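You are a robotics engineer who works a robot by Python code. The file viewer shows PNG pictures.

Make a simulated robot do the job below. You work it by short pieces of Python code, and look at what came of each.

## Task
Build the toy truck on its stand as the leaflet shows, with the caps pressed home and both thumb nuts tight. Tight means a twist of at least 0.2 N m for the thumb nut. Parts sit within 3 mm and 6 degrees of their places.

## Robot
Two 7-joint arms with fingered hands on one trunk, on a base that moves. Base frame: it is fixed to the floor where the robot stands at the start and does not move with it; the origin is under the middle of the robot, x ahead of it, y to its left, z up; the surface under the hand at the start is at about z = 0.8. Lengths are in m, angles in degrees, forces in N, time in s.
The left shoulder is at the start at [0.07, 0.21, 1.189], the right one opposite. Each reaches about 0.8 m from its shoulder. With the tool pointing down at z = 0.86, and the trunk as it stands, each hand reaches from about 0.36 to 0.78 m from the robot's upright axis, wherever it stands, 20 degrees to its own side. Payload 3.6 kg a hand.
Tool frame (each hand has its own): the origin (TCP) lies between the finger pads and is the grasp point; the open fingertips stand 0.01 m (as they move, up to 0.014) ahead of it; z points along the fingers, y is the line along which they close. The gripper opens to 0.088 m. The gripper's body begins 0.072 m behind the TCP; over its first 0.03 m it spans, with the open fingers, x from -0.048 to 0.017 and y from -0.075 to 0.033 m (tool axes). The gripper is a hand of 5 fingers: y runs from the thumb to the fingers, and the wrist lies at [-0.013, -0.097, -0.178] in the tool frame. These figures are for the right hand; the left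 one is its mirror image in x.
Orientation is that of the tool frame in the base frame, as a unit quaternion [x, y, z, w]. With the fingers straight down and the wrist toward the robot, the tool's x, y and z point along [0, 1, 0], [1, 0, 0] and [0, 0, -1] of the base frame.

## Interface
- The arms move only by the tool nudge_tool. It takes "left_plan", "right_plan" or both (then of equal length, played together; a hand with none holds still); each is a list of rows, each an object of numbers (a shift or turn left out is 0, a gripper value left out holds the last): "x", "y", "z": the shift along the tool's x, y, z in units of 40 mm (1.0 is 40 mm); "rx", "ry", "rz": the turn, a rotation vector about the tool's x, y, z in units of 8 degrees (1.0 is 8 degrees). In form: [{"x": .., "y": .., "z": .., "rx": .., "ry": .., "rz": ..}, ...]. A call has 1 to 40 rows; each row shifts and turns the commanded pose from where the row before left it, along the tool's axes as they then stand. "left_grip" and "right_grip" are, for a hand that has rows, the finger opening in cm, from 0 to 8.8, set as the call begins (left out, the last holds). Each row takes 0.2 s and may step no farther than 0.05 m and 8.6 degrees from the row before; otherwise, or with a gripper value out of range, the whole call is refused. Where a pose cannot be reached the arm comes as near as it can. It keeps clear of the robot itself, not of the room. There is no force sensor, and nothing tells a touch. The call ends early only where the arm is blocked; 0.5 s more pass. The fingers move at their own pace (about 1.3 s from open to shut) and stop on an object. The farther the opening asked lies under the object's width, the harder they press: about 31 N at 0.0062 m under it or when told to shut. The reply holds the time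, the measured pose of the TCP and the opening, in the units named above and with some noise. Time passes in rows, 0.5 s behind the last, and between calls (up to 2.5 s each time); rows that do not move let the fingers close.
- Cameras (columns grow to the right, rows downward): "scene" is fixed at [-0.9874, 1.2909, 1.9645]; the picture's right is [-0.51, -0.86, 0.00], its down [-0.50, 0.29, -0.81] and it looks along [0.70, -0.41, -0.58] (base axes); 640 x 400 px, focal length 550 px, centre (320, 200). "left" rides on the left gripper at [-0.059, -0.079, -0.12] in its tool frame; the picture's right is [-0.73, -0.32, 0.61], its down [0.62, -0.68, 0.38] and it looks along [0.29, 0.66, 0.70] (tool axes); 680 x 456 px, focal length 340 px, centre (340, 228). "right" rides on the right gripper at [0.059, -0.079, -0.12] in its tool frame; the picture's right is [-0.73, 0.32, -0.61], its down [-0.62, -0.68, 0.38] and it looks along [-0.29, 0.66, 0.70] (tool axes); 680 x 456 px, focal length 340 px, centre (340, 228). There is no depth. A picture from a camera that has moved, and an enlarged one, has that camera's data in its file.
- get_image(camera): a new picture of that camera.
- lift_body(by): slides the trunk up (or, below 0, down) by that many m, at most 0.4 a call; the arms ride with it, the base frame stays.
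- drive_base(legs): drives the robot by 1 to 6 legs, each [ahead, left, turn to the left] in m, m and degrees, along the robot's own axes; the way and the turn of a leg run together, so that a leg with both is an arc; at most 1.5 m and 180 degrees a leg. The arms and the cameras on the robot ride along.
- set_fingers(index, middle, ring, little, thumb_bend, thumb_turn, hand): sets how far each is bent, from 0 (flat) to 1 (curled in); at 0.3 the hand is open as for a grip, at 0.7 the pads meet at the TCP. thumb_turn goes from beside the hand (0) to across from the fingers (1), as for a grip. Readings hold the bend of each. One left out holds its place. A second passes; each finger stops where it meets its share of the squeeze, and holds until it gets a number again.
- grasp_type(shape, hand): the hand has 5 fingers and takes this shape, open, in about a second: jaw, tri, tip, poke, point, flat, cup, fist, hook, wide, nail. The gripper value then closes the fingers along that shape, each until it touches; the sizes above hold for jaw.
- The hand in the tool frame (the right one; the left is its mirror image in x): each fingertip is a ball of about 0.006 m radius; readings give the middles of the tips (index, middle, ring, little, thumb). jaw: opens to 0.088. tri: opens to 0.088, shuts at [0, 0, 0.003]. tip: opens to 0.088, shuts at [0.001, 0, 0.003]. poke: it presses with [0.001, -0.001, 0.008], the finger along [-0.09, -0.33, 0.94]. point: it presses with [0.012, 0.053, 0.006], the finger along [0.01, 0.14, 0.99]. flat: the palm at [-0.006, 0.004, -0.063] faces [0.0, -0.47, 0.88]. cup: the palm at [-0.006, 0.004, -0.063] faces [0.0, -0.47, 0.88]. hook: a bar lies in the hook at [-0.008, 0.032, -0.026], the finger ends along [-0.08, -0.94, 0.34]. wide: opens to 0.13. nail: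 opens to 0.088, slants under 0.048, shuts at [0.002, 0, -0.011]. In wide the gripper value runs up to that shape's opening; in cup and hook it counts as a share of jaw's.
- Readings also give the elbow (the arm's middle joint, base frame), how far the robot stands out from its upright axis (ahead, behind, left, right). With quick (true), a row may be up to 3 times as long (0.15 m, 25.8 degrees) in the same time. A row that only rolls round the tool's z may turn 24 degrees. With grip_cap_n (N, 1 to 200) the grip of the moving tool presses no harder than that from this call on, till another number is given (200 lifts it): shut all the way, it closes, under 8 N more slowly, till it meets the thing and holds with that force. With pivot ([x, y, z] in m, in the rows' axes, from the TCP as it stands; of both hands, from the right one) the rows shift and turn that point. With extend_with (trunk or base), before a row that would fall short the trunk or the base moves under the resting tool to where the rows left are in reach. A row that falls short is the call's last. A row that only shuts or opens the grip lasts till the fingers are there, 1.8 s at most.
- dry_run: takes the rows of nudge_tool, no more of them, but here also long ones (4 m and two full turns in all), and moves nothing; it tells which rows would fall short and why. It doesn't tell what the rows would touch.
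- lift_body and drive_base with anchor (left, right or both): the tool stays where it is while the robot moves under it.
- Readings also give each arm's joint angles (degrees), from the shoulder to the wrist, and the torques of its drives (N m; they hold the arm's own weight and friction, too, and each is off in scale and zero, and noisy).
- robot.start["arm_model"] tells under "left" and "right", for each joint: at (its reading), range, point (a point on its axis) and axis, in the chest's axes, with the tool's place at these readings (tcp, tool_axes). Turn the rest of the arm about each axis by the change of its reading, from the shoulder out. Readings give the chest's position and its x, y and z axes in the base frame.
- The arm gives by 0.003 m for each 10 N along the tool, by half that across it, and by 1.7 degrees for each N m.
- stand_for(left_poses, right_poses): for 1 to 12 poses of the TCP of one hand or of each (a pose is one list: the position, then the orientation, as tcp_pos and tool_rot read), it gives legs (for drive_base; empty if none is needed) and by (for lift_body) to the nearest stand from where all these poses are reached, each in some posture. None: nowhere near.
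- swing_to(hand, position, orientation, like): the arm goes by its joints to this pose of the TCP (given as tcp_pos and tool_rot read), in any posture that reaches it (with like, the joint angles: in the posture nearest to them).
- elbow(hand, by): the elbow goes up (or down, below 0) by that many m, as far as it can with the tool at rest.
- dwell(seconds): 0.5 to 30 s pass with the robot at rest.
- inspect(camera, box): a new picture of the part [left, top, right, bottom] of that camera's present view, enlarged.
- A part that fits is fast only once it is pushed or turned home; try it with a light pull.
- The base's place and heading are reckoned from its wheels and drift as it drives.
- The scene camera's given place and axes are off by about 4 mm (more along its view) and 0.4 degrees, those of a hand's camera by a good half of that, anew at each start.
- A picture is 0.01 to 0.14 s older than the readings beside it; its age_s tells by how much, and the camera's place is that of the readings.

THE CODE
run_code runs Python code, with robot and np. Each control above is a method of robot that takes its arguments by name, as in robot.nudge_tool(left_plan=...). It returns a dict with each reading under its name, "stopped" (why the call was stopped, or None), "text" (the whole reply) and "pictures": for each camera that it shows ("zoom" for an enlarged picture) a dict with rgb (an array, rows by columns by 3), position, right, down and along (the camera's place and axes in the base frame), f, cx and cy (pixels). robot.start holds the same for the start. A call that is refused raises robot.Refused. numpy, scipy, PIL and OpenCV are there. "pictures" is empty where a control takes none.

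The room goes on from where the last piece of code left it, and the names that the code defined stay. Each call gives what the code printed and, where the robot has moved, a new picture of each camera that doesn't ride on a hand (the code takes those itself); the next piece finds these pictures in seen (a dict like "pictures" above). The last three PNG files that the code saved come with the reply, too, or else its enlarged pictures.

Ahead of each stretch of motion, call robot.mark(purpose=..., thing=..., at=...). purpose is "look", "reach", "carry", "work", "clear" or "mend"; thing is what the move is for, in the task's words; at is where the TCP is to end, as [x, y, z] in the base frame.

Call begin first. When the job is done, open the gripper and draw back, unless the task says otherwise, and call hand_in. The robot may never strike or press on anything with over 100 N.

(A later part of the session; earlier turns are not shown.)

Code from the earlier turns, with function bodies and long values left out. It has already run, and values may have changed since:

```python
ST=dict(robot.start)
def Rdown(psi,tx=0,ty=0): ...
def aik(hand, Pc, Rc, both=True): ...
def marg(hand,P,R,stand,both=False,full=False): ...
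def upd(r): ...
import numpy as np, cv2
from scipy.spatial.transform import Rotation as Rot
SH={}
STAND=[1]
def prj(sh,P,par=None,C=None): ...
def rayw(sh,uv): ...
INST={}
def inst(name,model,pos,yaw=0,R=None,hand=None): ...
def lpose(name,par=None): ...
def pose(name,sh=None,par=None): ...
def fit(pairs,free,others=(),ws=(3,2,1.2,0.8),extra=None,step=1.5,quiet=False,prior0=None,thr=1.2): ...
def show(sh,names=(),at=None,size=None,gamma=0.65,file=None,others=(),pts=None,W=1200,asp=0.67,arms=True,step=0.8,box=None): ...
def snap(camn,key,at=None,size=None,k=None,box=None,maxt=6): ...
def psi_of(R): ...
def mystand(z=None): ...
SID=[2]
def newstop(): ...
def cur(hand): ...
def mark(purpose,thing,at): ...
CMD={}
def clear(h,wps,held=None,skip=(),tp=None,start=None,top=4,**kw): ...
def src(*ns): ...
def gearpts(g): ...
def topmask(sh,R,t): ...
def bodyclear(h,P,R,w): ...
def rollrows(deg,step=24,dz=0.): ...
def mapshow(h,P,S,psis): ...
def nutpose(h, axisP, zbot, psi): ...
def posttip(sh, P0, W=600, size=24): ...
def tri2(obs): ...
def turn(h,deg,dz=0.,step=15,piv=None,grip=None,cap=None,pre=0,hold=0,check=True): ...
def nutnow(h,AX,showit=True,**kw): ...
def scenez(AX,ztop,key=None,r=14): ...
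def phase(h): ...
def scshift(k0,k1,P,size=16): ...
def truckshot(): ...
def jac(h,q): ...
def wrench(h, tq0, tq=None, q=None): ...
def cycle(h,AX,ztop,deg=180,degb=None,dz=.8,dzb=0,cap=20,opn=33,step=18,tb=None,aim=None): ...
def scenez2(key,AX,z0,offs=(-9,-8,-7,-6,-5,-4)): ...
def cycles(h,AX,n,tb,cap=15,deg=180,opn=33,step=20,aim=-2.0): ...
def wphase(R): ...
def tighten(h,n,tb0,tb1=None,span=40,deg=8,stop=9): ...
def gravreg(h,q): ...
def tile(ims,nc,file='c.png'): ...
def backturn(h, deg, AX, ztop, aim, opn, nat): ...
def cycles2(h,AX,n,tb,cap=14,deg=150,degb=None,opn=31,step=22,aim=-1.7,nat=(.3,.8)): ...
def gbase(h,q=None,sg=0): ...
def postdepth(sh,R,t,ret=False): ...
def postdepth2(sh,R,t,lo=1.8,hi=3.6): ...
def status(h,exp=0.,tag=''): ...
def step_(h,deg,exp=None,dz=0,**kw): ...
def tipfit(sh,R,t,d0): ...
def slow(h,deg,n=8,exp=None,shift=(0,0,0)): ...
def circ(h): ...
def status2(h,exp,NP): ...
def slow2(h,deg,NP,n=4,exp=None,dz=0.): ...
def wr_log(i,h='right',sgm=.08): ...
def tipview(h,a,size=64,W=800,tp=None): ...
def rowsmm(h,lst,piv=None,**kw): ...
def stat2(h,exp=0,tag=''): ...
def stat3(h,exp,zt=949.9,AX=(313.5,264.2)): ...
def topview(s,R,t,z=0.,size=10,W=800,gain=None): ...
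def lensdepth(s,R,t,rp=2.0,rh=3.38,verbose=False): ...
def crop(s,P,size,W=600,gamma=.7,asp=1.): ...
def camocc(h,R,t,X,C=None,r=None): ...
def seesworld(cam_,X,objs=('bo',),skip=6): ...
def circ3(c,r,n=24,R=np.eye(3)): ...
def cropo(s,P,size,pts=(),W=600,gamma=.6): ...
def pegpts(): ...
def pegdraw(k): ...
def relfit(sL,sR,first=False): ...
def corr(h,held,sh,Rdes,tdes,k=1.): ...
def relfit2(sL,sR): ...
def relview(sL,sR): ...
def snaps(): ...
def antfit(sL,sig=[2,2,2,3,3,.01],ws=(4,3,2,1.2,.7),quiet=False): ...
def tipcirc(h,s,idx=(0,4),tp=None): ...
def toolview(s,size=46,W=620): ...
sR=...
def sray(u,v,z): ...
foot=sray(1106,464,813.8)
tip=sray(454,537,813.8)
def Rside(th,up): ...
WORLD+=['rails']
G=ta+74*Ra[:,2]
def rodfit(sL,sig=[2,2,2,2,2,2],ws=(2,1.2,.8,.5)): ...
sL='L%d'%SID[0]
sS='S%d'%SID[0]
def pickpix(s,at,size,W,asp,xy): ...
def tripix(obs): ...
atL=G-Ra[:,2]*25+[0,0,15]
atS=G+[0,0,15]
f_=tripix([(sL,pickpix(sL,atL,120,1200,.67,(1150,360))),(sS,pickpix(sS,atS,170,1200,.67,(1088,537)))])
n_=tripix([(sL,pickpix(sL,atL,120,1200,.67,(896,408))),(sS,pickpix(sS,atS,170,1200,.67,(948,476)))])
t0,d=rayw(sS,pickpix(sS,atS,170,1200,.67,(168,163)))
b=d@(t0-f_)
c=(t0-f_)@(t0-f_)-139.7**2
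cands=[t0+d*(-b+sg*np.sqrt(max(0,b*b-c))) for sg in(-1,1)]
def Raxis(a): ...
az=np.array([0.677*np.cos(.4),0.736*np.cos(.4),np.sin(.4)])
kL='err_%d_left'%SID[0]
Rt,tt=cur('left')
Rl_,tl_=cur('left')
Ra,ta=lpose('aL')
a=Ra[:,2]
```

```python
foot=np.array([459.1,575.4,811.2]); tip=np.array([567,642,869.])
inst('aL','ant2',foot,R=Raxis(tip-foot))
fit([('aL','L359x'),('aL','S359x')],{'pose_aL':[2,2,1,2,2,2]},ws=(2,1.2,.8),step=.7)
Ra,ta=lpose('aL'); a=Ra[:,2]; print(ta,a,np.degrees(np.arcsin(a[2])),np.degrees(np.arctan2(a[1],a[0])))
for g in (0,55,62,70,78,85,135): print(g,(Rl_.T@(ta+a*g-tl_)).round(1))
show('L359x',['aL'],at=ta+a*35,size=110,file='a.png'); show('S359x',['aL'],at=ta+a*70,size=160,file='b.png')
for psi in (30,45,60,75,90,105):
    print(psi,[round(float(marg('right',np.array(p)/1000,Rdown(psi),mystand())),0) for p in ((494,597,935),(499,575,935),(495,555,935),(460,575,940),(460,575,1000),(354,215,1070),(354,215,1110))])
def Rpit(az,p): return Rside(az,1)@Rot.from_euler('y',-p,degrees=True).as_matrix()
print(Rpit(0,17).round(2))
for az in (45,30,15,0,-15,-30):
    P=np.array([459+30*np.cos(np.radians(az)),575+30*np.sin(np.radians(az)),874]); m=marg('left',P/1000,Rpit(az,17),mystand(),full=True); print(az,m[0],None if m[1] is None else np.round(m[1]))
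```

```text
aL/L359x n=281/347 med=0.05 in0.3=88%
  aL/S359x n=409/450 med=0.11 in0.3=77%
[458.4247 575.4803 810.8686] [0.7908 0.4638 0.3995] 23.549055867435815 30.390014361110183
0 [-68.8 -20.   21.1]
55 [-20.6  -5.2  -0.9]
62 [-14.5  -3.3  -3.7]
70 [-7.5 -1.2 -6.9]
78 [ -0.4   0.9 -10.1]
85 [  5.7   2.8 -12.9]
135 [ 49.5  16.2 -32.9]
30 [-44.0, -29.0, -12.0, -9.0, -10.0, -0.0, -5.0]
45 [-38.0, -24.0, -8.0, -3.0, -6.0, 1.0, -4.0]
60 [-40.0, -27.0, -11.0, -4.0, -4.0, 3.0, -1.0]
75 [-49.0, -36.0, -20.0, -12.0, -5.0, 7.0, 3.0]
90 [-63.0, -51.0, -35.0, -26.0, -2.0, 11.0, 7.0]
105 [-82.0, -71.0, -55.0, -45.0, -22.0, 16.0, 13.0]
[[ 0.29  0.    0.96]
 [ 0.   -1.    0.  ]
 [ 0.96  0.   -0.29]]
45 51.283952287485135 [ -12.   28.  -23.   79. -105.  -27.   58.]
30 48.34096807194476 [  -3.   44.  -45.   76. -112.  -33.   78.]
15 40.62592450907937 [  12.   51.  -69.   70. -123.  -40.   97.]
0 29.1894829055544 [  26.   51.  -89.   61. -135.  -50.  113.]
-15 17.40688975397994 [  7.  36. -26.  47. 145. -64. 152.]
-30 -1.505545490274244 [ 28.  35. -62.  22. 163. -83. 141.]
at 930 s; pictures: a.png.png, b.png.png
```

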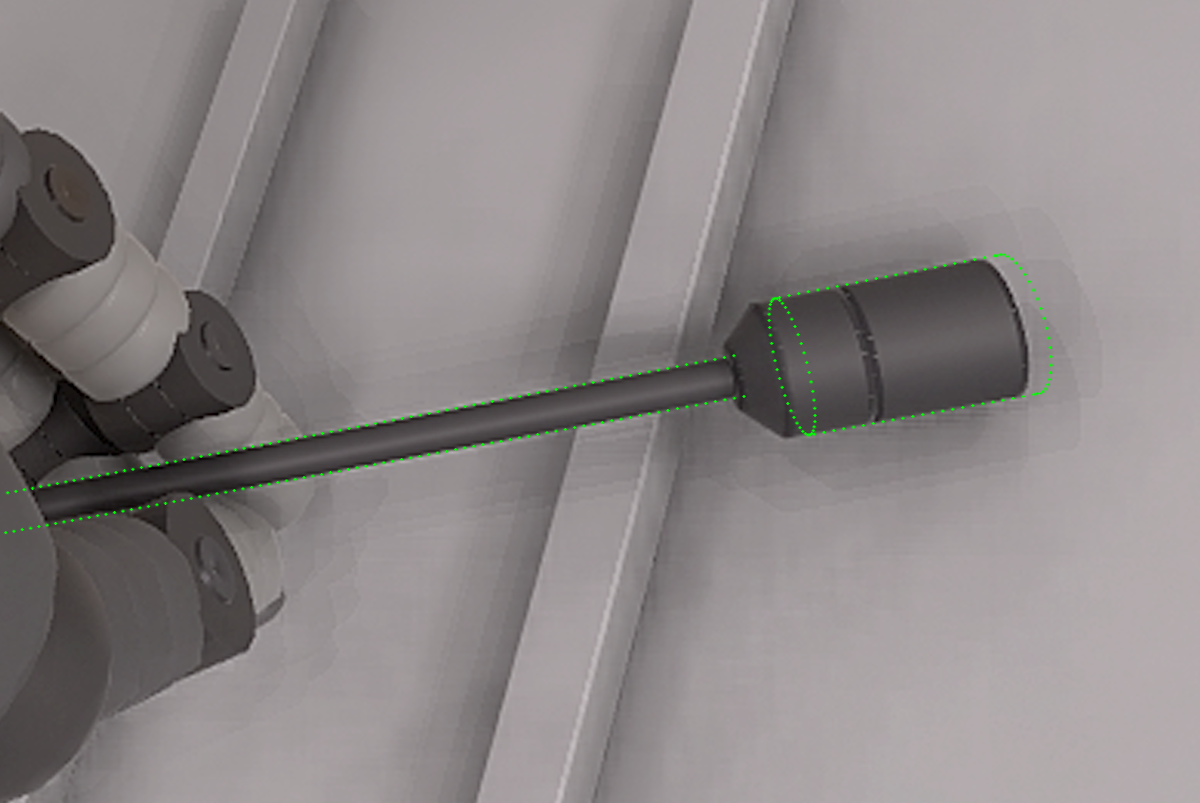

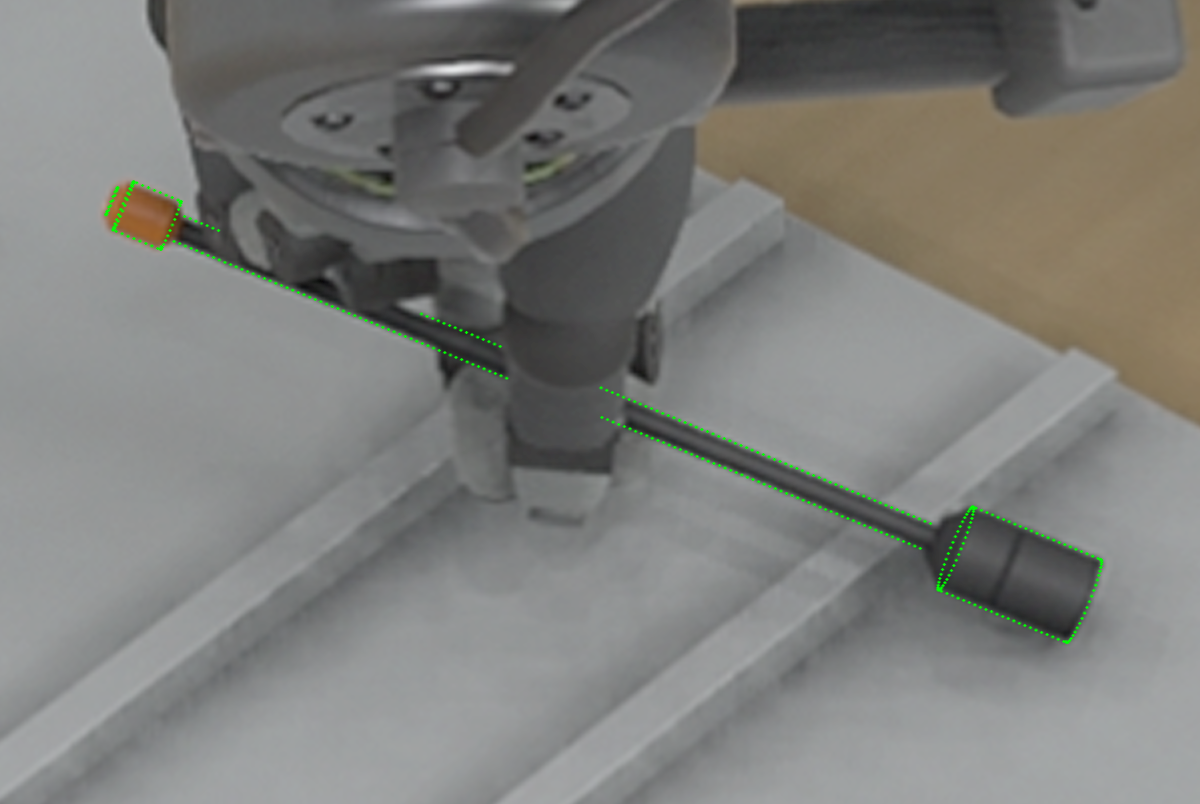

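```python
from scipy.spatial.transform import Slerp
az0=30.4; hh=np.array([np.cos(np.radians(az0)),np.sin(np.radians(az0)),0]); ww=np.array([0,0,1.])
th0=23.55; foot=np.array([460.0,576.4,811.5]); rim=foot+5.95*(np.sin(np.radians(th0))*hh-np.cos(np.radians(th0))*ww); print(rim)
gV=76.3; cV=np.array([0,.9,-10.1])
def Vpt(th):
    s,c=np.sin(np.radians(th)),np.cos(np.radians(th)); return rim+gV*(c*hh+s*ww)-5.95*(s*hh-c*ww)
print(Vpt(th0),tl_+Rl_@cV, CMD['left'][1])
Rf=Rpit(az0+4,12); slp=Slerp([th0,82],Rot.from_matrix([CMD['left'][0],Rf]))
off=CMD['left'][1]+CMD['left'][0]@cV-Vpt(th0)
ths=[25,28,32,37,42,47,52,57,62,66,70,73,76,78.5,80.5,82.5,84.5,86,87.5,88.5,89]
WPS=[]
for th in ths:
    R=slp(min(th,82)).as_matrix(); WPS.append((Vpt(th)+off*(1-(th-th0)/66)-R@cV,R))
print(WPS[-1][0])
def planrows(h,wps,start=None):
    R,t=start or CMD[h]; out=[]
    for P,R1 in wps:
        d=R.T@(P-t)/40; r=Rot.from_matrix(R.T@R1).as_rotvec(degrees=True)/8
        out.append(dict(zip(('x','y','z','rx','ry','rz'),map(float,[*d,*r])))); R,t=R1,P
    return out
pl=planrows('left',WPS); print([round(8*np.linalg.norm([p['rx'],p['ry'],p['rz']]),1) for p in pl])
print(robot.dry_run(left_plan=pl)['text'])
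clear('left',WPS,top=6,skip=('ant',))
print(WORLD)
snap('scene','S359y',at=[[350,650,810]],size=420); tile([crop('S359y',(350,650,810),600,W=1200)],1,'c.png')
for psi in (-110,-90,-75,-60,-45,-30,-15):
    print(psi,[ (round(float(m[0])),None if m[1] is None else np.round(m[1]).astype(int).tolist()) for m in [marg('left',np.array(p)/1000,Rdown(psi),mystand(),full=True) for p in ((457,575,935),(354,215,1065),(354,215,1110))]])
```

```text
[462.0505 577.603  806.0456]
[520.3286 611.7946 841.9856] [520.3667 612.0098 841.9948] [517.4827 610.7715 831.1137]
[465.6927 581.5769 880.3314]
[np.float64(2.0), np.float64(4.0), np.float64(5.4), np.float64(6.7), np.float64(6.7), np.float64(6.7), np.float64(6.7), np.float64(6.7), np.float64(6.7), np.float64(5.4), np.float64(5.4), np.float64(4.0), np.float64(4.0), np.float64(3.4), np.float64(2.7), np.float64(2.0), np.float64(0.0), np.float64(0.0), np.float64(0.0), np.float64(0.0), np.float64(0.0)]
every row is in reach
left fingertips at the last pose, as now bent (base frame): [[0.222, 0.712, 0.873], [0.224, 0.713, 0.888], [0.189, 0.674, 0.912], [0.187, 0.672, 0.923], [0.218, 0.714, 0.88]]
clear: hand-table 16.6 @1/39 [-7.0, 2.0, 3.0]; hand-rails 19.9 @2/39 [-7.0, 2.0, 3.0]
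['ch', 'fbA', 'leaf', 'table', 'rbA', 'batA', 'motA', 'svA', 'clA', 'dkA', 'pcA', 'wRL', 'wRR', 'wFL', 'wFR', 'tray', 'kRL', 'kRR', 'kFL', 'kFR', 'bo', 'nF', 'rT', 'rails']
-110 [(22, [70, 52, -115, 69, 137, -59, -121]), (28, [67, 28, -94, 116, 82, -52, -29]), (24, [73, 28, -93, 120, 87, -54, -26])]
-90 [(30, [57, 60, -96, 76, 128, -51, -102]), (21, [54, 31, -84, 123, 59, -59, -4]), (17, [60, 31, -82, 127, 65, -62, 0])]
-75 [(38, [46, 64, -83, 82, 120, -43, -86]), (16, [52, 31, -85, 128, 45, -62, 17]), (12, [59, 31, -83, 132, 51, -65, 21])]
-60 [(49, [41, 67, -79, 89, 112, -32, -68]), (13, [57, 30, -92, 131, 32, -66, 42]), (9, [64, 29, -90, 135, 39, -70, 45])]
-45 [(49, [25, 67, -61, 95, 89, -27, -39]), (11, [78, 22, -114, 133, 25, -68, 81]), (7, [80, 23, -106, 137, 33, -72, 77])]
-30 [(44, [0, 58, -27, 100, 60, -36, -14]), (11, [99, 3, -131, 133, 28, -69, 121]), (7, [99, 9, -121, 137, 35, -73, 111])]
-15 [(39, [-6, 53, -20, 105, 40, -41, 10]), (11, [109, -12, -135, 131, 39, -69, 146]), (8, [115, -7, -128, 136, 45, -69, 141])]
at 930 s; pictures: scene, c.png
```

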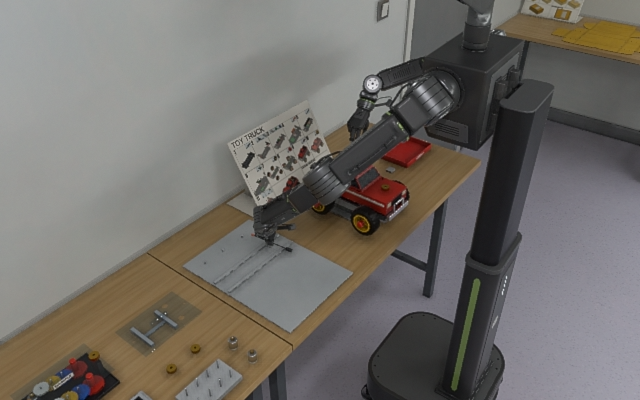

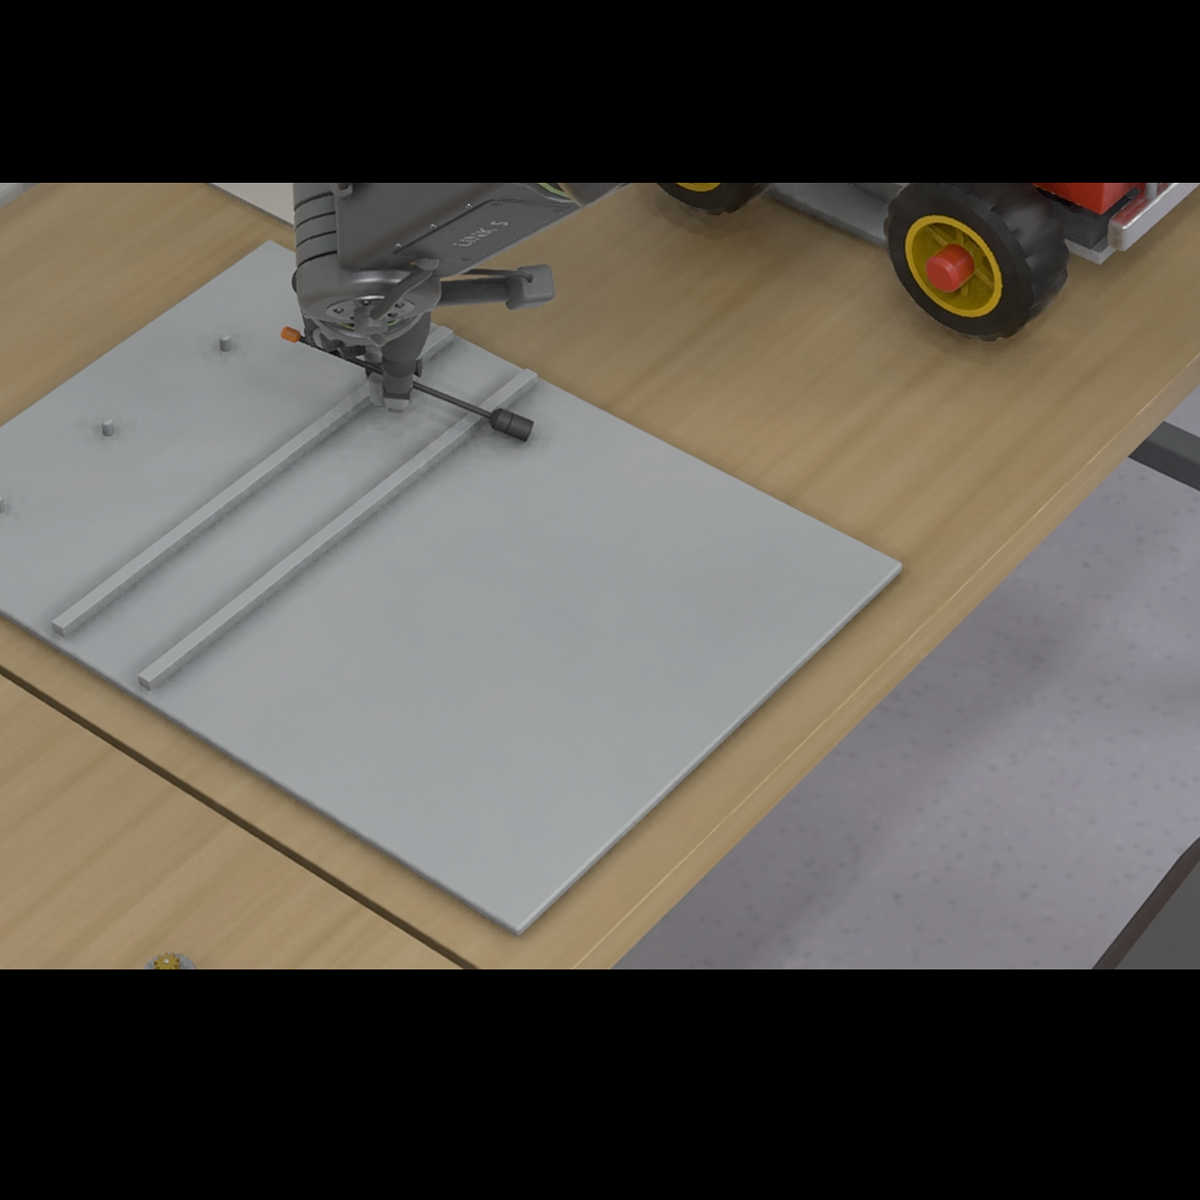

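```python
print([(j['range']) for j in robot.start['arm_model']['left']['joints']] if 'joints' in robot.start['arm_model']['left'] else robot.start['arm_model']['left'])
def track(h,wps,q0=None,stand=None):
    ub,vb,zc,hd=stand or mystand(); Rb=Rot.from_euler('z',hd,degrees=True).as_matrix(); q=np.array(q0 if q0 is not None else ST[h+'_joint_angles'] if h+'_joint_angles' in ST else ST[h+'_joints'],float); out=[]
    for P,R in wps:
        s,e=aik(h,Rb.T@(np.array(P)/1000-np.array([ub,vb,zc])),Rb.T@R,True)
        if s is None: out.append(None); continue
        Q,mg,el=s; c=np.linalg.norm(Q-q,axis=1)+np.where(mg<3,100,0); i=c.argmin(); dq=np.abs(Q[i]-q).max(); q=Q[i]; out.append((np.round(q).astype(int).tolist(),round(float(mg[i])),round(float(dq)),round(float(el[i][2]+zc),2)))
    return out
print([k for k in ST if k.startswith('left')])
for o in track('left',WPS): print(o)
```

```text
{'at': [54.21, 121.98, -35.57, 119.75, 111.35, -63.1, 9.87], 'range': [[-66.0, 170.0], [-23.0, 147.0], [-147.0, 147.0], [2.0, 144.0], [-164.0, 164.0], [-81.0, 81.0], [-172.0, 172.0]], 'point': [[0.0678, 0.1407, 0.0005], [0.0678, 0.2086, 0.0006], [0.0282, 0.2866, 0.0291], [-0.0387, 0.4776, 0.1066], [0.0537, 0.4892, 0.1357], [0.2465, 0.4588, 0.1694], [0.2797, 0.4588, 0.1256]], 'axis': [[0.0, -1.0, -0.0014], [0.5833, -0.0011, 0.8123], [0.4302, -0.8478, -0.3101], [0.2212, 0.432, -0.8743], [-0.9733, 0.1536, -0.1703], [-0.1371, -0.985, -0.1049], [-0.6043, -0.0007, 0.7967]], 'slides': [False, False, False, False, False, False, False], 'tcp': [0.3439, 0.4464, -0.0081], 'tool_axes': [[0.0005, 1.0, 0.0013], [1.0, -0.0005, 0.0032], [0.0032, 0.0013, -1.0]]}
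['left_tcp_pos', 'left_tool_rot', 'left_grip_width', 'left_shape', 'left_bend', 'left_fingertips', 'left_joint angles', 'left_joint torques', 'left_elbow', 'left hand out of reach, approached as far as the arm can', "left joints allow a turn about the tool's z of"]
Traceback (most recent call last):
  File "code526", line 10, in <module>
    for o in track('left',WPS): print(o)
             ~~~~~^^^^^^^^^^^^
  File "code526", line 3, in track
    ub,vb,zc,hd=stand or mystand(); Rb=Rot.from_euler('z',hd,degrees=True).as_matrix(); q=np.array(q0 if q0 is not None else ST[h+'_joint_angles'] if h+'_joint_angles' in ST else ST[h+'_joints'],float); out=[]
                                                                                                                                                                                   ~~^^^^^^^^^^^^^
KeyError: 'left_joints'
at 930 s; pictures: none, as the robot has not moved
```

```python
def track(h,wps,q0=None,stand=None):
    ub,vb,zc,hd=stand or mystand(); Rb=Rot.from_euler('z',hd,degrees=True).as_matrix(); q=np.array(q0 if q0 is not None else ST[h+'_joint angles'],float); out=[]
    for P,R in wps:
        s,e=aik(h,Rb.T@(np.array(P)/1000-np.array([ub,vb,zc])),Rb.T@R,True)
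        if s is None: out.append(None); continue
        Q,mg,el=s; c=np.linalg.norm(Q-q,axis=1)+np.where(mg<3,100,0); i=c.argmin(); dq=np.abs(Q[i]-q).max(); q=Q[i]; out.append((np.round(q).astype(int).tolist(),round(float(mg[i])),round(float(dq)),round(float(el[i][2]+zc),2)))
    return out
print(ST['left_joint angles'],ST['left_elbow'])
for o in track('left',WPS): print(o)
```

```text
[39.8, 46.9, -82.0, 51.2, 137.3, -27.1, -86.6] [-0.0202, 0.713, 1.2146]
([41, 48, -86, 53, 141, -24, -89], 23, 4, 1.22)
([40, 50, -85, 59, 136, -18, -87], 28, 6, 1.22)
([38, 52, -84, 65, 127, -11, -83], 37, 9, 1.23)
([41, 55, -92, 71, 134, -1, -91], 30, 11, 1.24)
([38, 56, -90, 76, 138, 7, -101], 26, 10, 1.24)
([36, 57, -89, 80, 133, 15, -102], 31, 8, 1.24)
([33, 57, -88, 83, 128, 22, -103], 36, 7, 1.23)
([30, 57, -88, 84, 124, 29, -105], 40, 7, 1.23)
([28, 56, -87, 85, 119, 36, -107], 45, 7, 1.22)
([26, 55, -87, 84, 115, 41, -108], 40, 5, 1.21)
([24, 54, -87, 83, 111, 46, -109], 35, 5, 1.21)
([23, 53, -87, 82, 108, 49, -110], 32, 4, 1.2)
([22, 52, -87, 81, 105, 53, -111], 28, 3, 1.19)
([21, 51, -87, 79, 102, 55, -112], 26, 3, 1.19)
([20, 50, -87, 78, 100, 58, -112], 23, 2, 1.18)
([19, 49, -87, 77, 99, 59, -113], 22, 2, 1.18)
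([19, 49, -87, 77, 99, 60, -113], 21, 0, 1.18)
([19, 49, -87, 78, 99, 60, -113], 21, 0, 1.18)
([19, 49, -87, 78, 99, 60, -114], 21, 0, 1.18)
([19, 49, -87, 78, 99, 60, -114], 21, 0, 1.18)
([19, 49, -87, 78, 99, 60, -114], 21, 0, 1.18)
at 930 s; pictures: none, as the robot has not moved
```

```python
def runwps(h,wps,**kw):
    r=upd(robot.nudge_tool(**{h+'_plan':planrows(h,wps)},**kw)); newstop(); CMD[h]=(wps[-1][1],np.array(wps[-1][0],float)); return r
mark('mend','aerial',WPS[-1][0])
r=runwps('left',WPS[:10]); print(cur('left')[1],WPS[9][0],ST['left_joint angles'],ST['left_fingertips'])
sL='L%d'%SID[0]; sS='S%d'%SID[0]
snap('left',sL,maxt=6); snap('scene',sS,at=[[480,590,870]],size=220)
tile([cv2.resize(SH[sL]['img'],(1360,912)),],1,'a.png'); tile([crop(sS,(480,590,870),260,W=1000)],1,'b.png')
```

```text
[491.4996 594.989  871.9569] [489.5794 595.7151 872.3207] [36.9, 54.9, -103.4, 85.0, 118.9, 46.7, -103.9] [[-0.0071, 0.0019, 0.0034], [0.0083, 0.0037, 0.0021], [0.0208, -0.0037, -0.0555], [0.0316, -0.0058, -0.06], [-0.0004, -0.0028, 0.0018]]
at 933 s; pictures: scene, a.png, b.png
```

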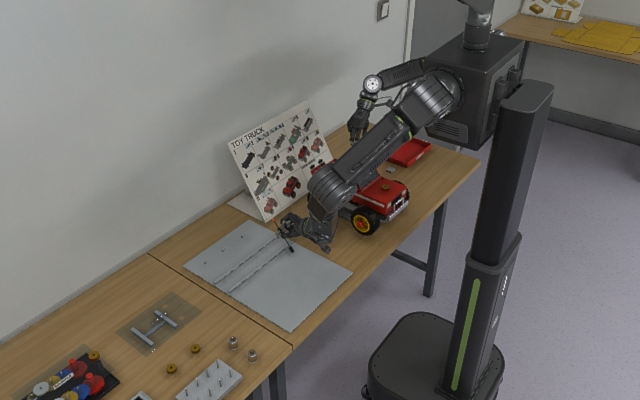

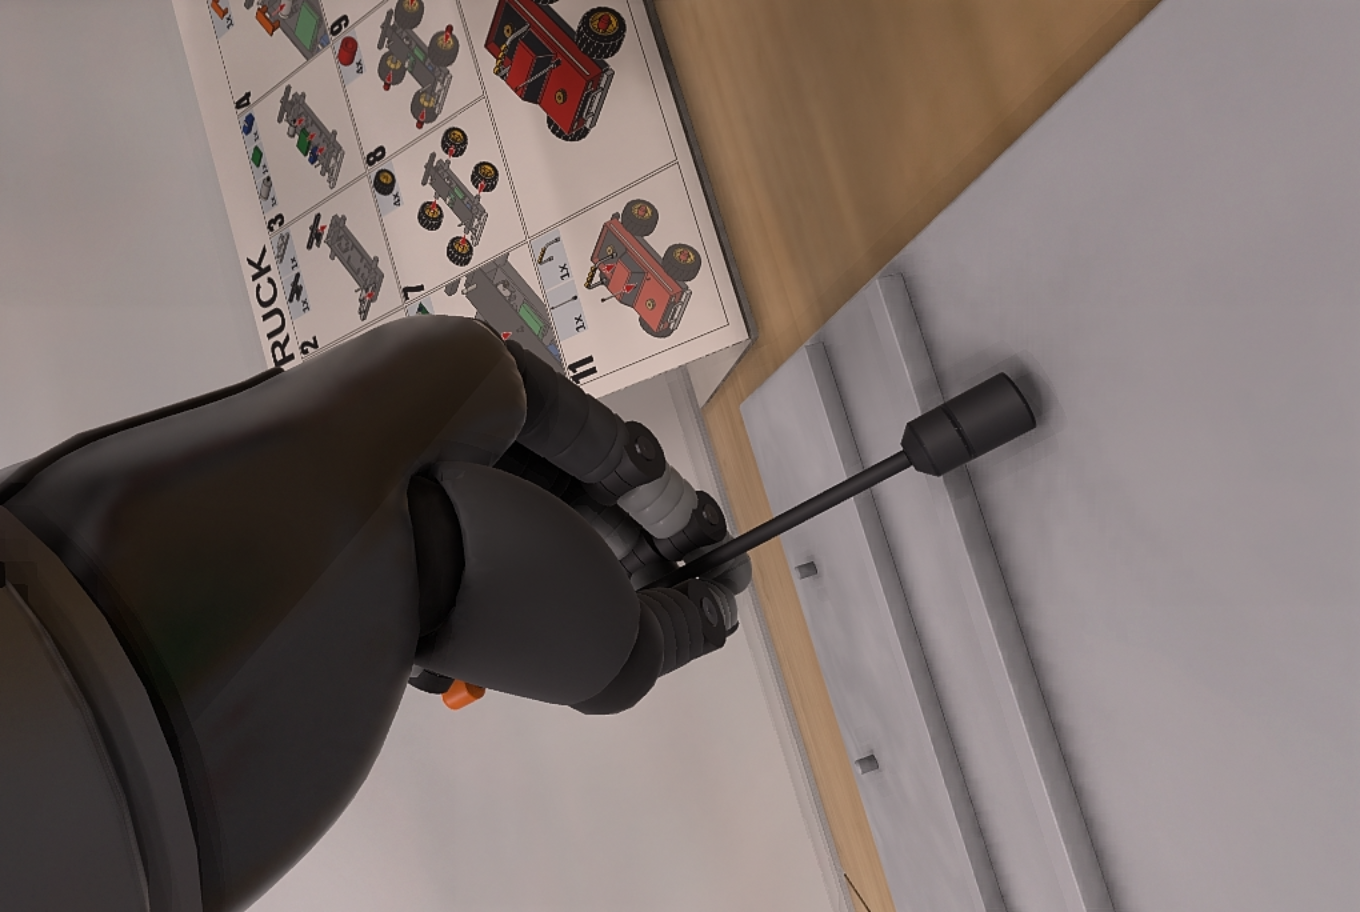

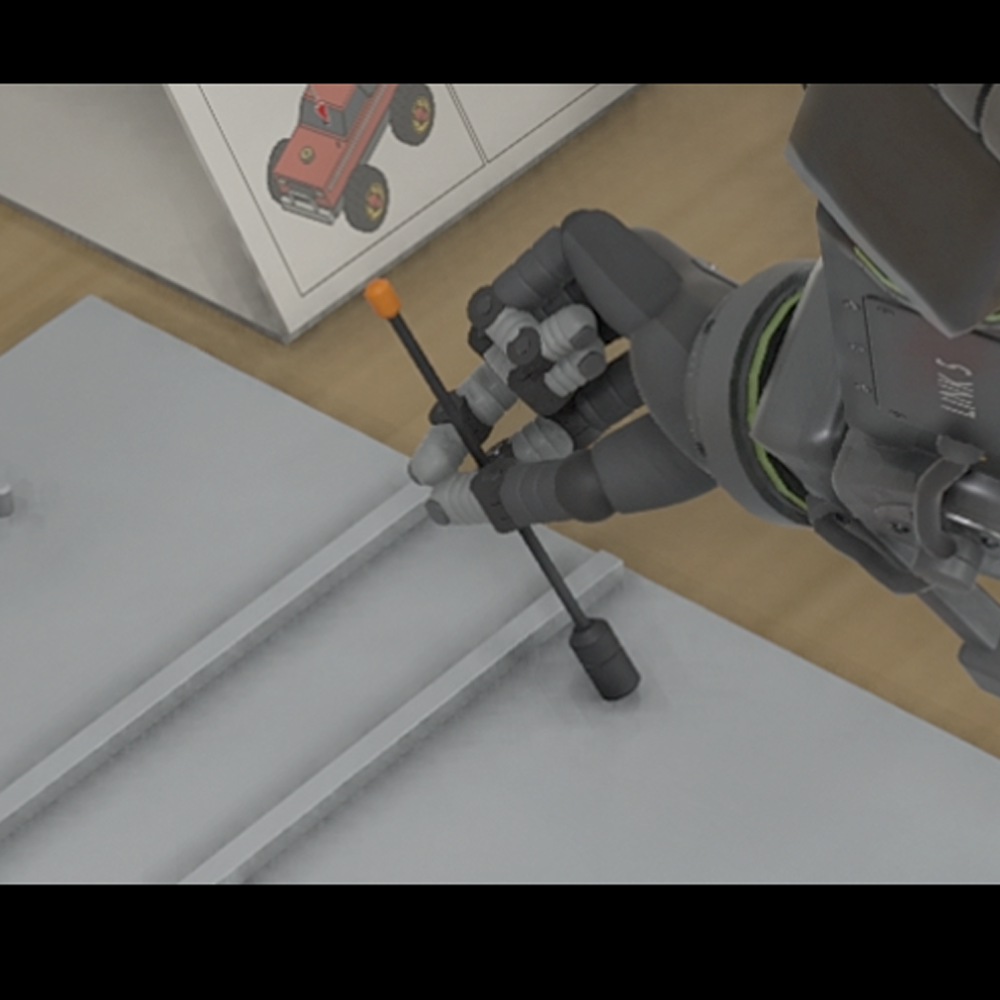

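```python
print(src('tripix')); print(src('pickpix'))
kL=SH[sL]['img'].shape[1]/1360
def pixL(x,y): return np.array([x,y])*kL
o_cap=[(sL,pixL(464,694)),(sS,pickpix(sS,(480,590,870),260,1000,1.,(382,298)))]
o_neck=[(sL,pixL(907,457)),(sS,pickpix(sS,(480,590,870),260,1000,1.,(583,624)))]
pc_=tripix(o_cap); pn_=tripix(o_neck); print(pc_,pn_)
```

```text
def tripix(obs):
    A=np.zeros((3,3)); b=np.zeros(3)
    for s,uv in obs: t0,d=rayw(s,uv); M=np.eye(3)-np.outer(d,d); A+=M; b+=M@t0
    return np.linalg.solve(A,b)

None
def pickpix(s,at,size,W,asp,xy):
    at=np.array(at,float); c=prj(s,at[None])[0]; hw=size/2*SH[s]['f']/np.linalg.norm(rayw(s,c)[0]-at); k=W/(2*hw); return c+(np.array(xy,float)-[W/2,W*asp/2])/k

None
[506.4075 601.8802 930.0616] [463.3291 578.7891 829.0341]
at 933 s; pictures: none, as the robot has not moved
```

```python
a=(pc_-pn_); print(np.linalg.norm(a)); a/=np.linalg.norm(a)
inst('aL','ant2',pn_-22*a,R=Raxis(a))
fit([('aL',sL),('aL',sS)],{'pose_aL':[2,2,2,2,2,2]},ws=(3,2,1.2,.8),step=.7)
Ra,ta=lpose('aL'); a=Ra[:,2]; th=np.degrees(np.arcsin(a[2])); az=np.degrees(np.arctan2(a[1],a[0])); print(ta,a,th,az,'rim z',ta[2]-5.95*np.cos(np.radians(th)))
Rl_,tl_=cur('left')
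for g in (0,55,62,70,78,85,135): print(g,(Rl_.T@(ta+a*g-tl_)).round(1))
show(sL,['aL'],at=ta+a*35,size=110,file='a'); show(sS,['aL'],at=ta+a*70,size=200,file='b')
```

```text
112.22966846089295
  aL/L360 n=290/329 med=0.08 in0.3=93%
  aL/S360 n=471/476 med=0.16 in0.3=79%
[455.0219 574.5068 809.1959] [0.3756 0.2025 0.9044] 64.74318652929162 28.328983240145963 rim z 806.6571575327254
0 [-75.   -8.4   0.3]
55 [-20.9  -2.7  -8. ]
62 [-14.  -2.  -9.]
70 [ -6.1  -1.2 -10.2]
78 [  1.7  -0.4 -11.4]
85 [  8.6   0.3 -12.5]
135 [ 57.8   5.4 -20. ]
at 933 s; pictures: a.png, b.png
```

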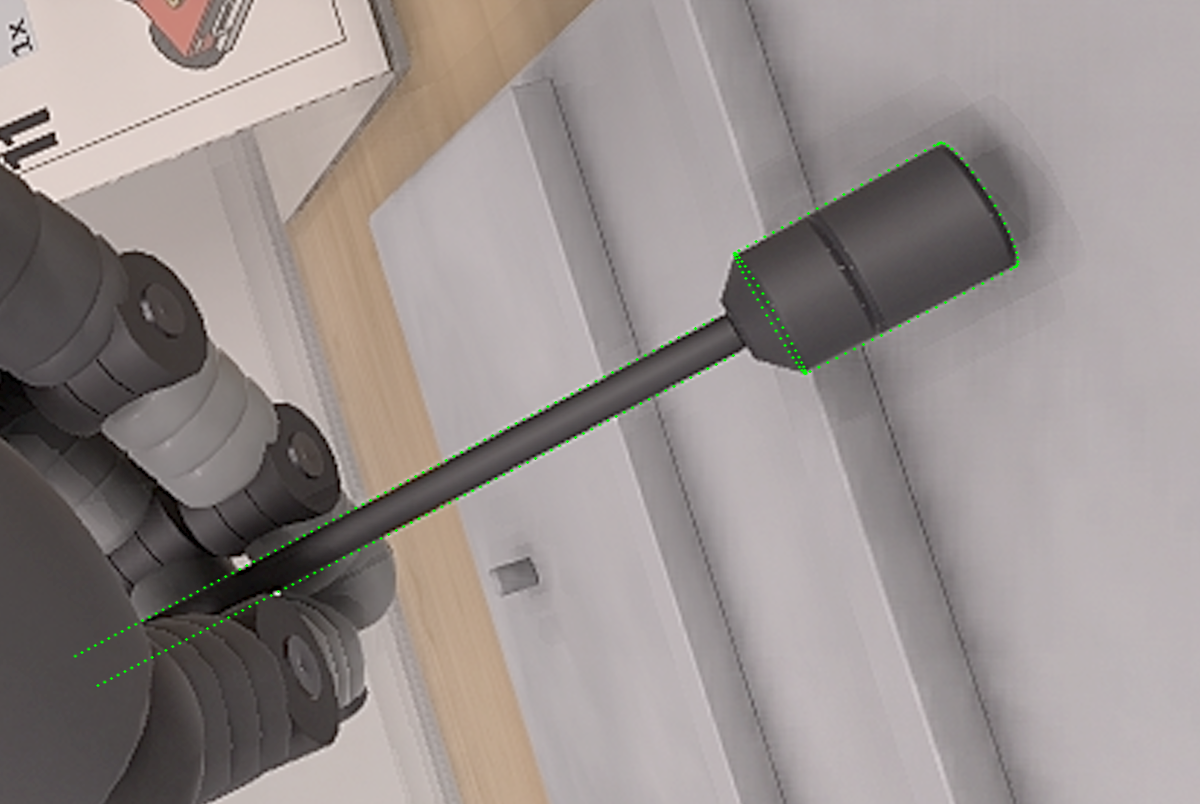

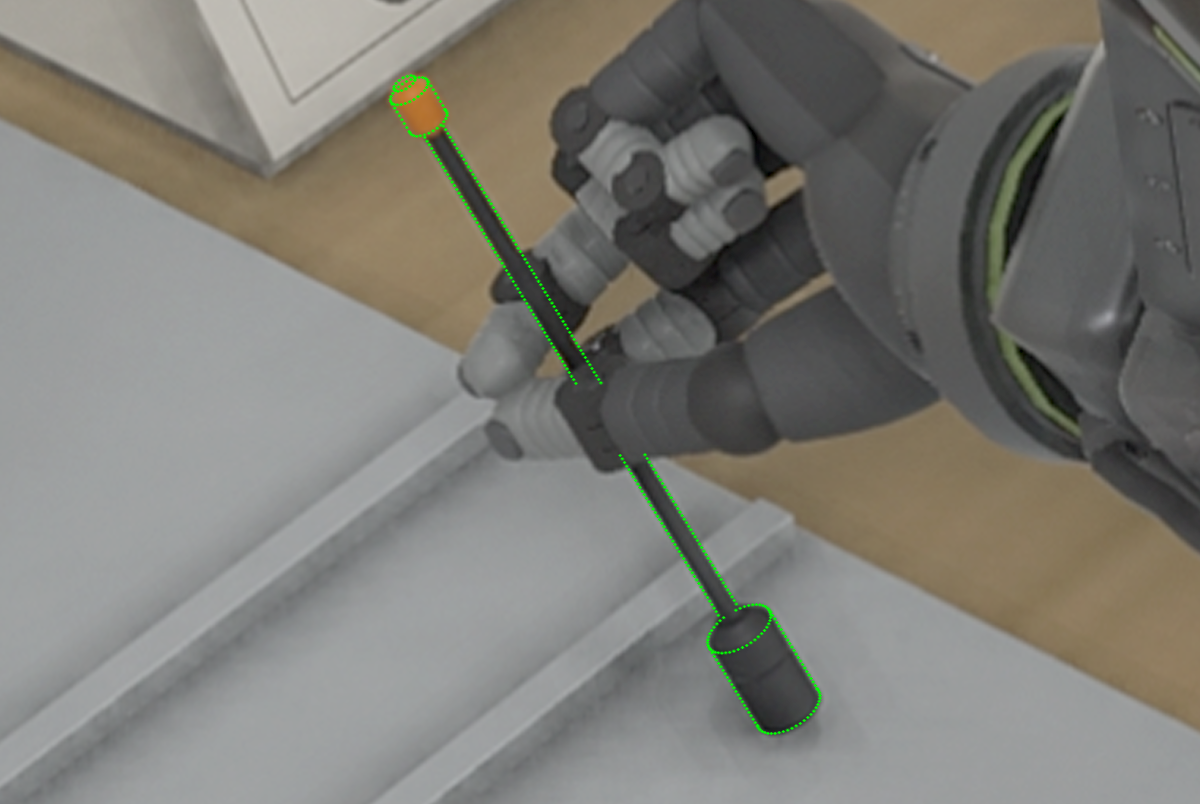

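```python
az0=az; hh=np.array([np.cos(np.radians(az0)),np.sin(np.radians(az0)),0]); th0=th
rim=ta+5.95*(np.sin(np.radians(th0))*hh-np.cos(np.radians(th0))*ww); gV=76.3; cV=Rl_.T@(ta+a*gV-tl_); print(rim,cV)
off=CMD['left'][1]+CMD['left'][0]@cV-Vpt(th0); print(off)
slp=Slerp([th0,82],Rot.from_matrix([CMD['left'][0],Rpit(az0+4,14)]))
WPS=[]
for th in [66.5,69.5,72.5,75,77,78.7,80.3,82,83.5,85,86.3,87.5,88.5,89.2]:
    R=slp(min(th,82)).as_matrix(); WPS.append((Vpt(th)+off-R@cV,R))
WPS+= [WPS[-1]]*3
print(robot.dry_run(left_plan=planrows('left',WPS))['text'][:200])
r=runwps('left',WPS); print(cur('left')[1],WPS[-1][0],ST['left_joint angles'])
sL='L%d'%SID[0]; sS='S%d'%SID[0]
snap('left',sL,maxt=6); snap('scene',sS,at=[[460,580,870]],size=220)
ft0=rim-5.95*hh
inst('aL','ant2',ft0,R=np.eye(3))
fit([('aL',sL),('aL',sS)],{'pose_aL':[2,2,2,2,2,2]},ws=(5,3,2,1.2,.8),step=.7)
Ra,ta=lpose('aL'); a=Ra[:,2]; print(ta,a,ft0); Rl_,tl_=cur('left')
for g in (0,76,135): print(g,(Rl_.T@(ta+a*g-tl_)).round(1))
show(sL,['aL'],at=ta+a*45,size=130,file='a'); show(sS,['aL'],at=ta+a*70,size=200,file='b')
```

```text
[459.7587 577.0604 806.6572] [  0.0729  -0.5675 -11.1884]
[-1.9265  0.6623  0.3038]
every row is in reach
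left fingertips at the last pose, as now bent (base frame): [[0.22, 0.71, 0.873], [0.222, 0.712, 0.888], [0.186, 0.673, 0.914], [0.184, 0.672, 0.925], [0.216, 0.713, 0.88]]
[464.3552 580.4018 880.5725] [462.9949 580.7216 880.5591] [29.7, 50.4, -104.5, 80.3, 105.8, 64.9, -110.7]
  aL/L361 n=290/329 med=0.10 in0.3=91%
  aL/S361 n=462/470 med=0.18 in0.3=79%
[454.8241 573.663  806.6628] [-0.0122  0.005   0.9999] [454.5212 574.2369 806.6572]
0 [-74.5   0.1   7. ]
76 [ -1.   -0.2 -12.4]
135 [ 56.   -0.5 -27.4]
at 937 s; pictures: scene, a.png, b.png
```

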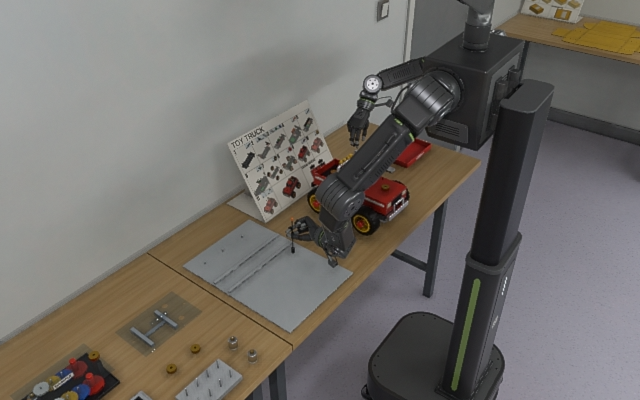

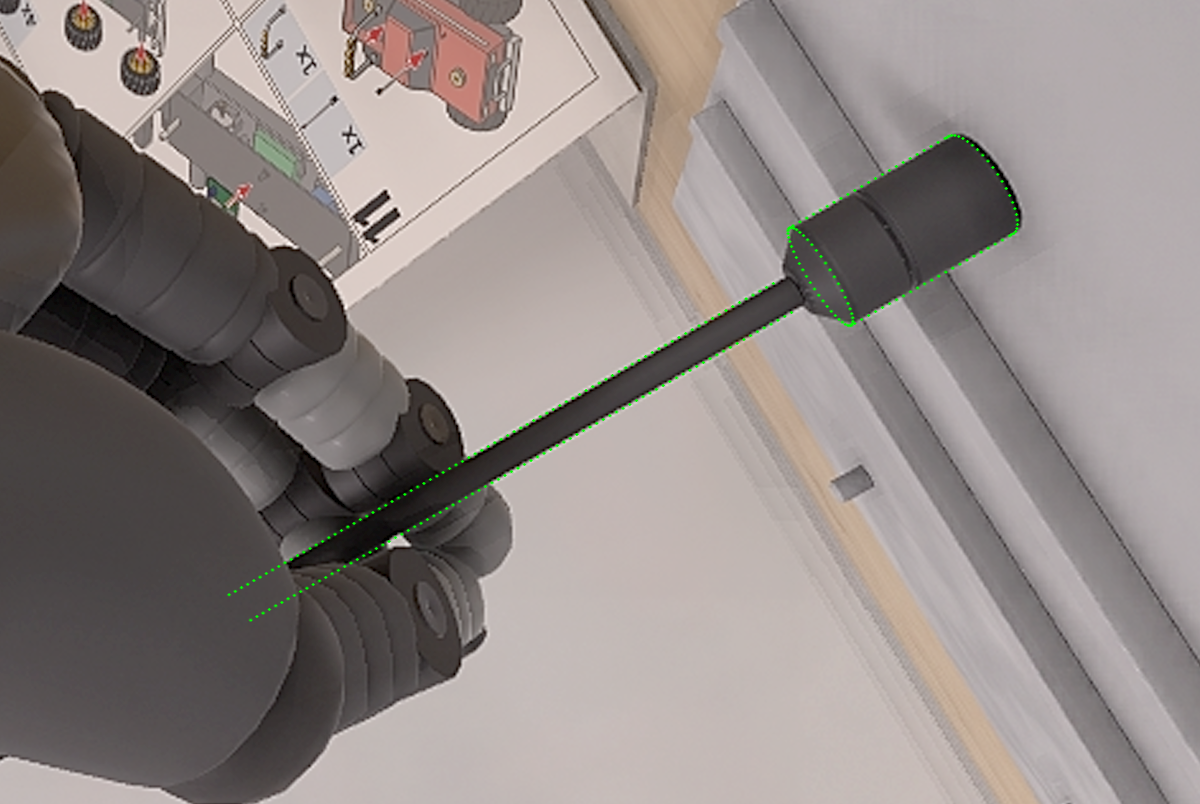

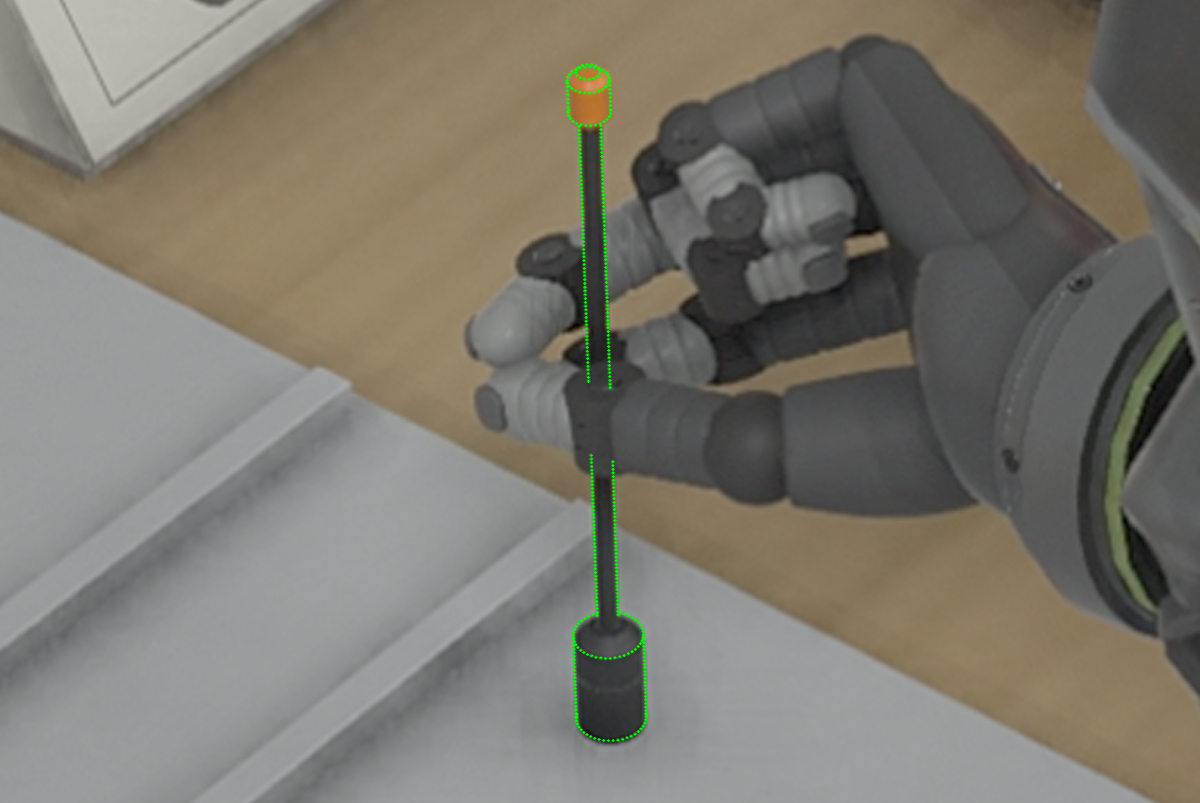

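```python
A0=np.array([454.6,573.9,806.6]); azf=az0+4; hf=np.array([np.cos(np.radians(azf)),np.sin(np.radians(azf)),0])
P0=CMD['left'][1]; d0=P0-A0; print(d0,d0@hf)
Pend=A0+np.array([0,0,128.])-Rdown(azf-90)@np.array([2,1.4,0])*[1,1,0]+np.array([-1.3,.3,0]); print(Pend,np.abs(Rpit(azf,90)-Rdown(azf-90)).max())
sched=[(74.5,14,0),(76,14,0),(79,14,0),(83,14,.1),(88,15,.3),(94,18,.55),(100,23,.75),(106,29,.9),(111,36,1),(115,43,1),(118.5,50,1),(121.5,57,1),(124,64,1),(125.7,71,1),(127,78,1),(127.7,84,1),(128,88,1),(128,90,1)]
WPS=[(np.array([*(P0[:2]*(1-k)+Pend[:2]*k),A0[2]+g]),Rpit(azf,p)) for g,p,k in sched]
for (P,R) in WPS[::2]: print((R.T@(A0+[0,0,139.7]-P)).round(0),end=' ')
for o in track('left',WPS)[::2]: print(o)
print(robot.dry_run(left_plan=planrows('left',WPS))['text'][:200])
```

```text
[ 8.3949  6.8216 73.9591] 10.74165768390078
[450.8613 574.3134 934.6   ] 2.220446049250313e-16
[ 61.   1. -26.] [ 56.   1. -25.] [ 48.   2. -20.] [ 36.   2. -16.] [ 25.   2. -14.] [ 16.   2. -14.] [ 10.   2. -13.] [  6.   2. -12.] [  3.   2. -12.] ([30, 50, -105, 80, 106, 65, -111], 16, 1, 1.2)
([31, 51, -106, 81, 106, 65, -111], 16, 1, 1.2)
([31, 53, -106, 85, 107, 65, -113], 16, 3, 1.21)
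([35, 58, -107, 94, 113, 58, -114], 23, 5, 1.24)
([43, 64, -110, 103, 122, 46, -113], 35, 7, 1.27)
([53, 69, -114, 106, 134, 30, -112], 30, 8, 1.3)
([63, 70, -118, 104, 152, 14, -117], 12, 10, 1.32)
([79, 66, -133, 99, 142, -1, -91], 14, 9, 1.34)
([79, 64, -132, 92, 153, -14, -94], 11, 5, 1.34)
every row is in reach
left fingertips at the last pose, as now bent (base frame): [[0.206, 0.693, 0.932], [0.216, 0.704, 0.933], [0.218, 0.719, 0.99], [0.223, 0.728, 0.995], [0.206, 0.701, 0.934]]
at 937 s; pictures: scene
```

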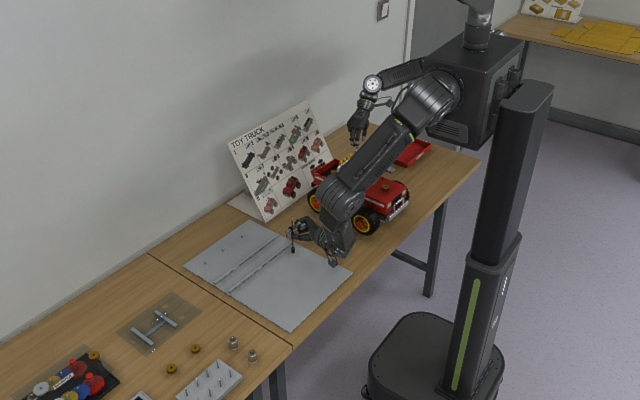

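```python
mark('mend','aerial',Pend)
r=runwps('left',WPS,left_grip=4.4); print(cur('left')[1],WPS[-1][0],ST['left_joint angles'],ST['left_fingertips'],ST['left_bend'])
sL='L%d'%SID[0]; sS='S%d'%SID[0]
snap('left',sL,maxt=6); snap('scene',sS,at=[[460,580,880]],size=220)
inst('aL','ant2',A0,R=np.eye(3))
fit([('aL',sL),('aL',sS)],{'pose_aL':[2,2,2,2,2,2]},ws=(4,3,2,1.2,.8),step=.7)
Ra,ta=lpose('aL'); a=Ra[:,2]; print(ta,a); Rl_,tl_=cur('left')
for g in (0,125,130.5,135): print(g,(Rl_.T@(ta+a*g-tl_)).round(1))
show(sL,['aL'],at=ta+a*100,size=130,file='a'); show(sS,['aL'],at=ta+a*90,size=260,file='b')
```

```text
[451.2592 574.6293 935.1601] [450.8613 574.3134 934.6   ] [83.0, 63.0, -136.9, 92.1, 161.6, -15.1, -99.7] [[-0.0066, 0.0272, 0.0027], [0.0069, 0.0286, 0.0034], [0.0211, -0.006, -0.0466], [0.0313, -0.0073, -0.0507], [0.0005, -0.0283, 0.0024]] [0.5, 0.5, 0.95, 0.96, 0.5, 1.0]
  aL/L362 n=508/512 med=0.13 in0.3=86%
  aL/S362 n=341/345 med=0.17 in0.3=79%
[453.042  575.4121 808.1035] [ 0.0073 -0.0023  1.    ]
0 [  2.3   0.1 127.1]
125 [2.5 1.  2.1]
130.5 [ 2.6  1.1 -3.4]
135 [ 2.6  1.1 -7.9]
at 942 s; pictures: scene, a.png, b.png
```

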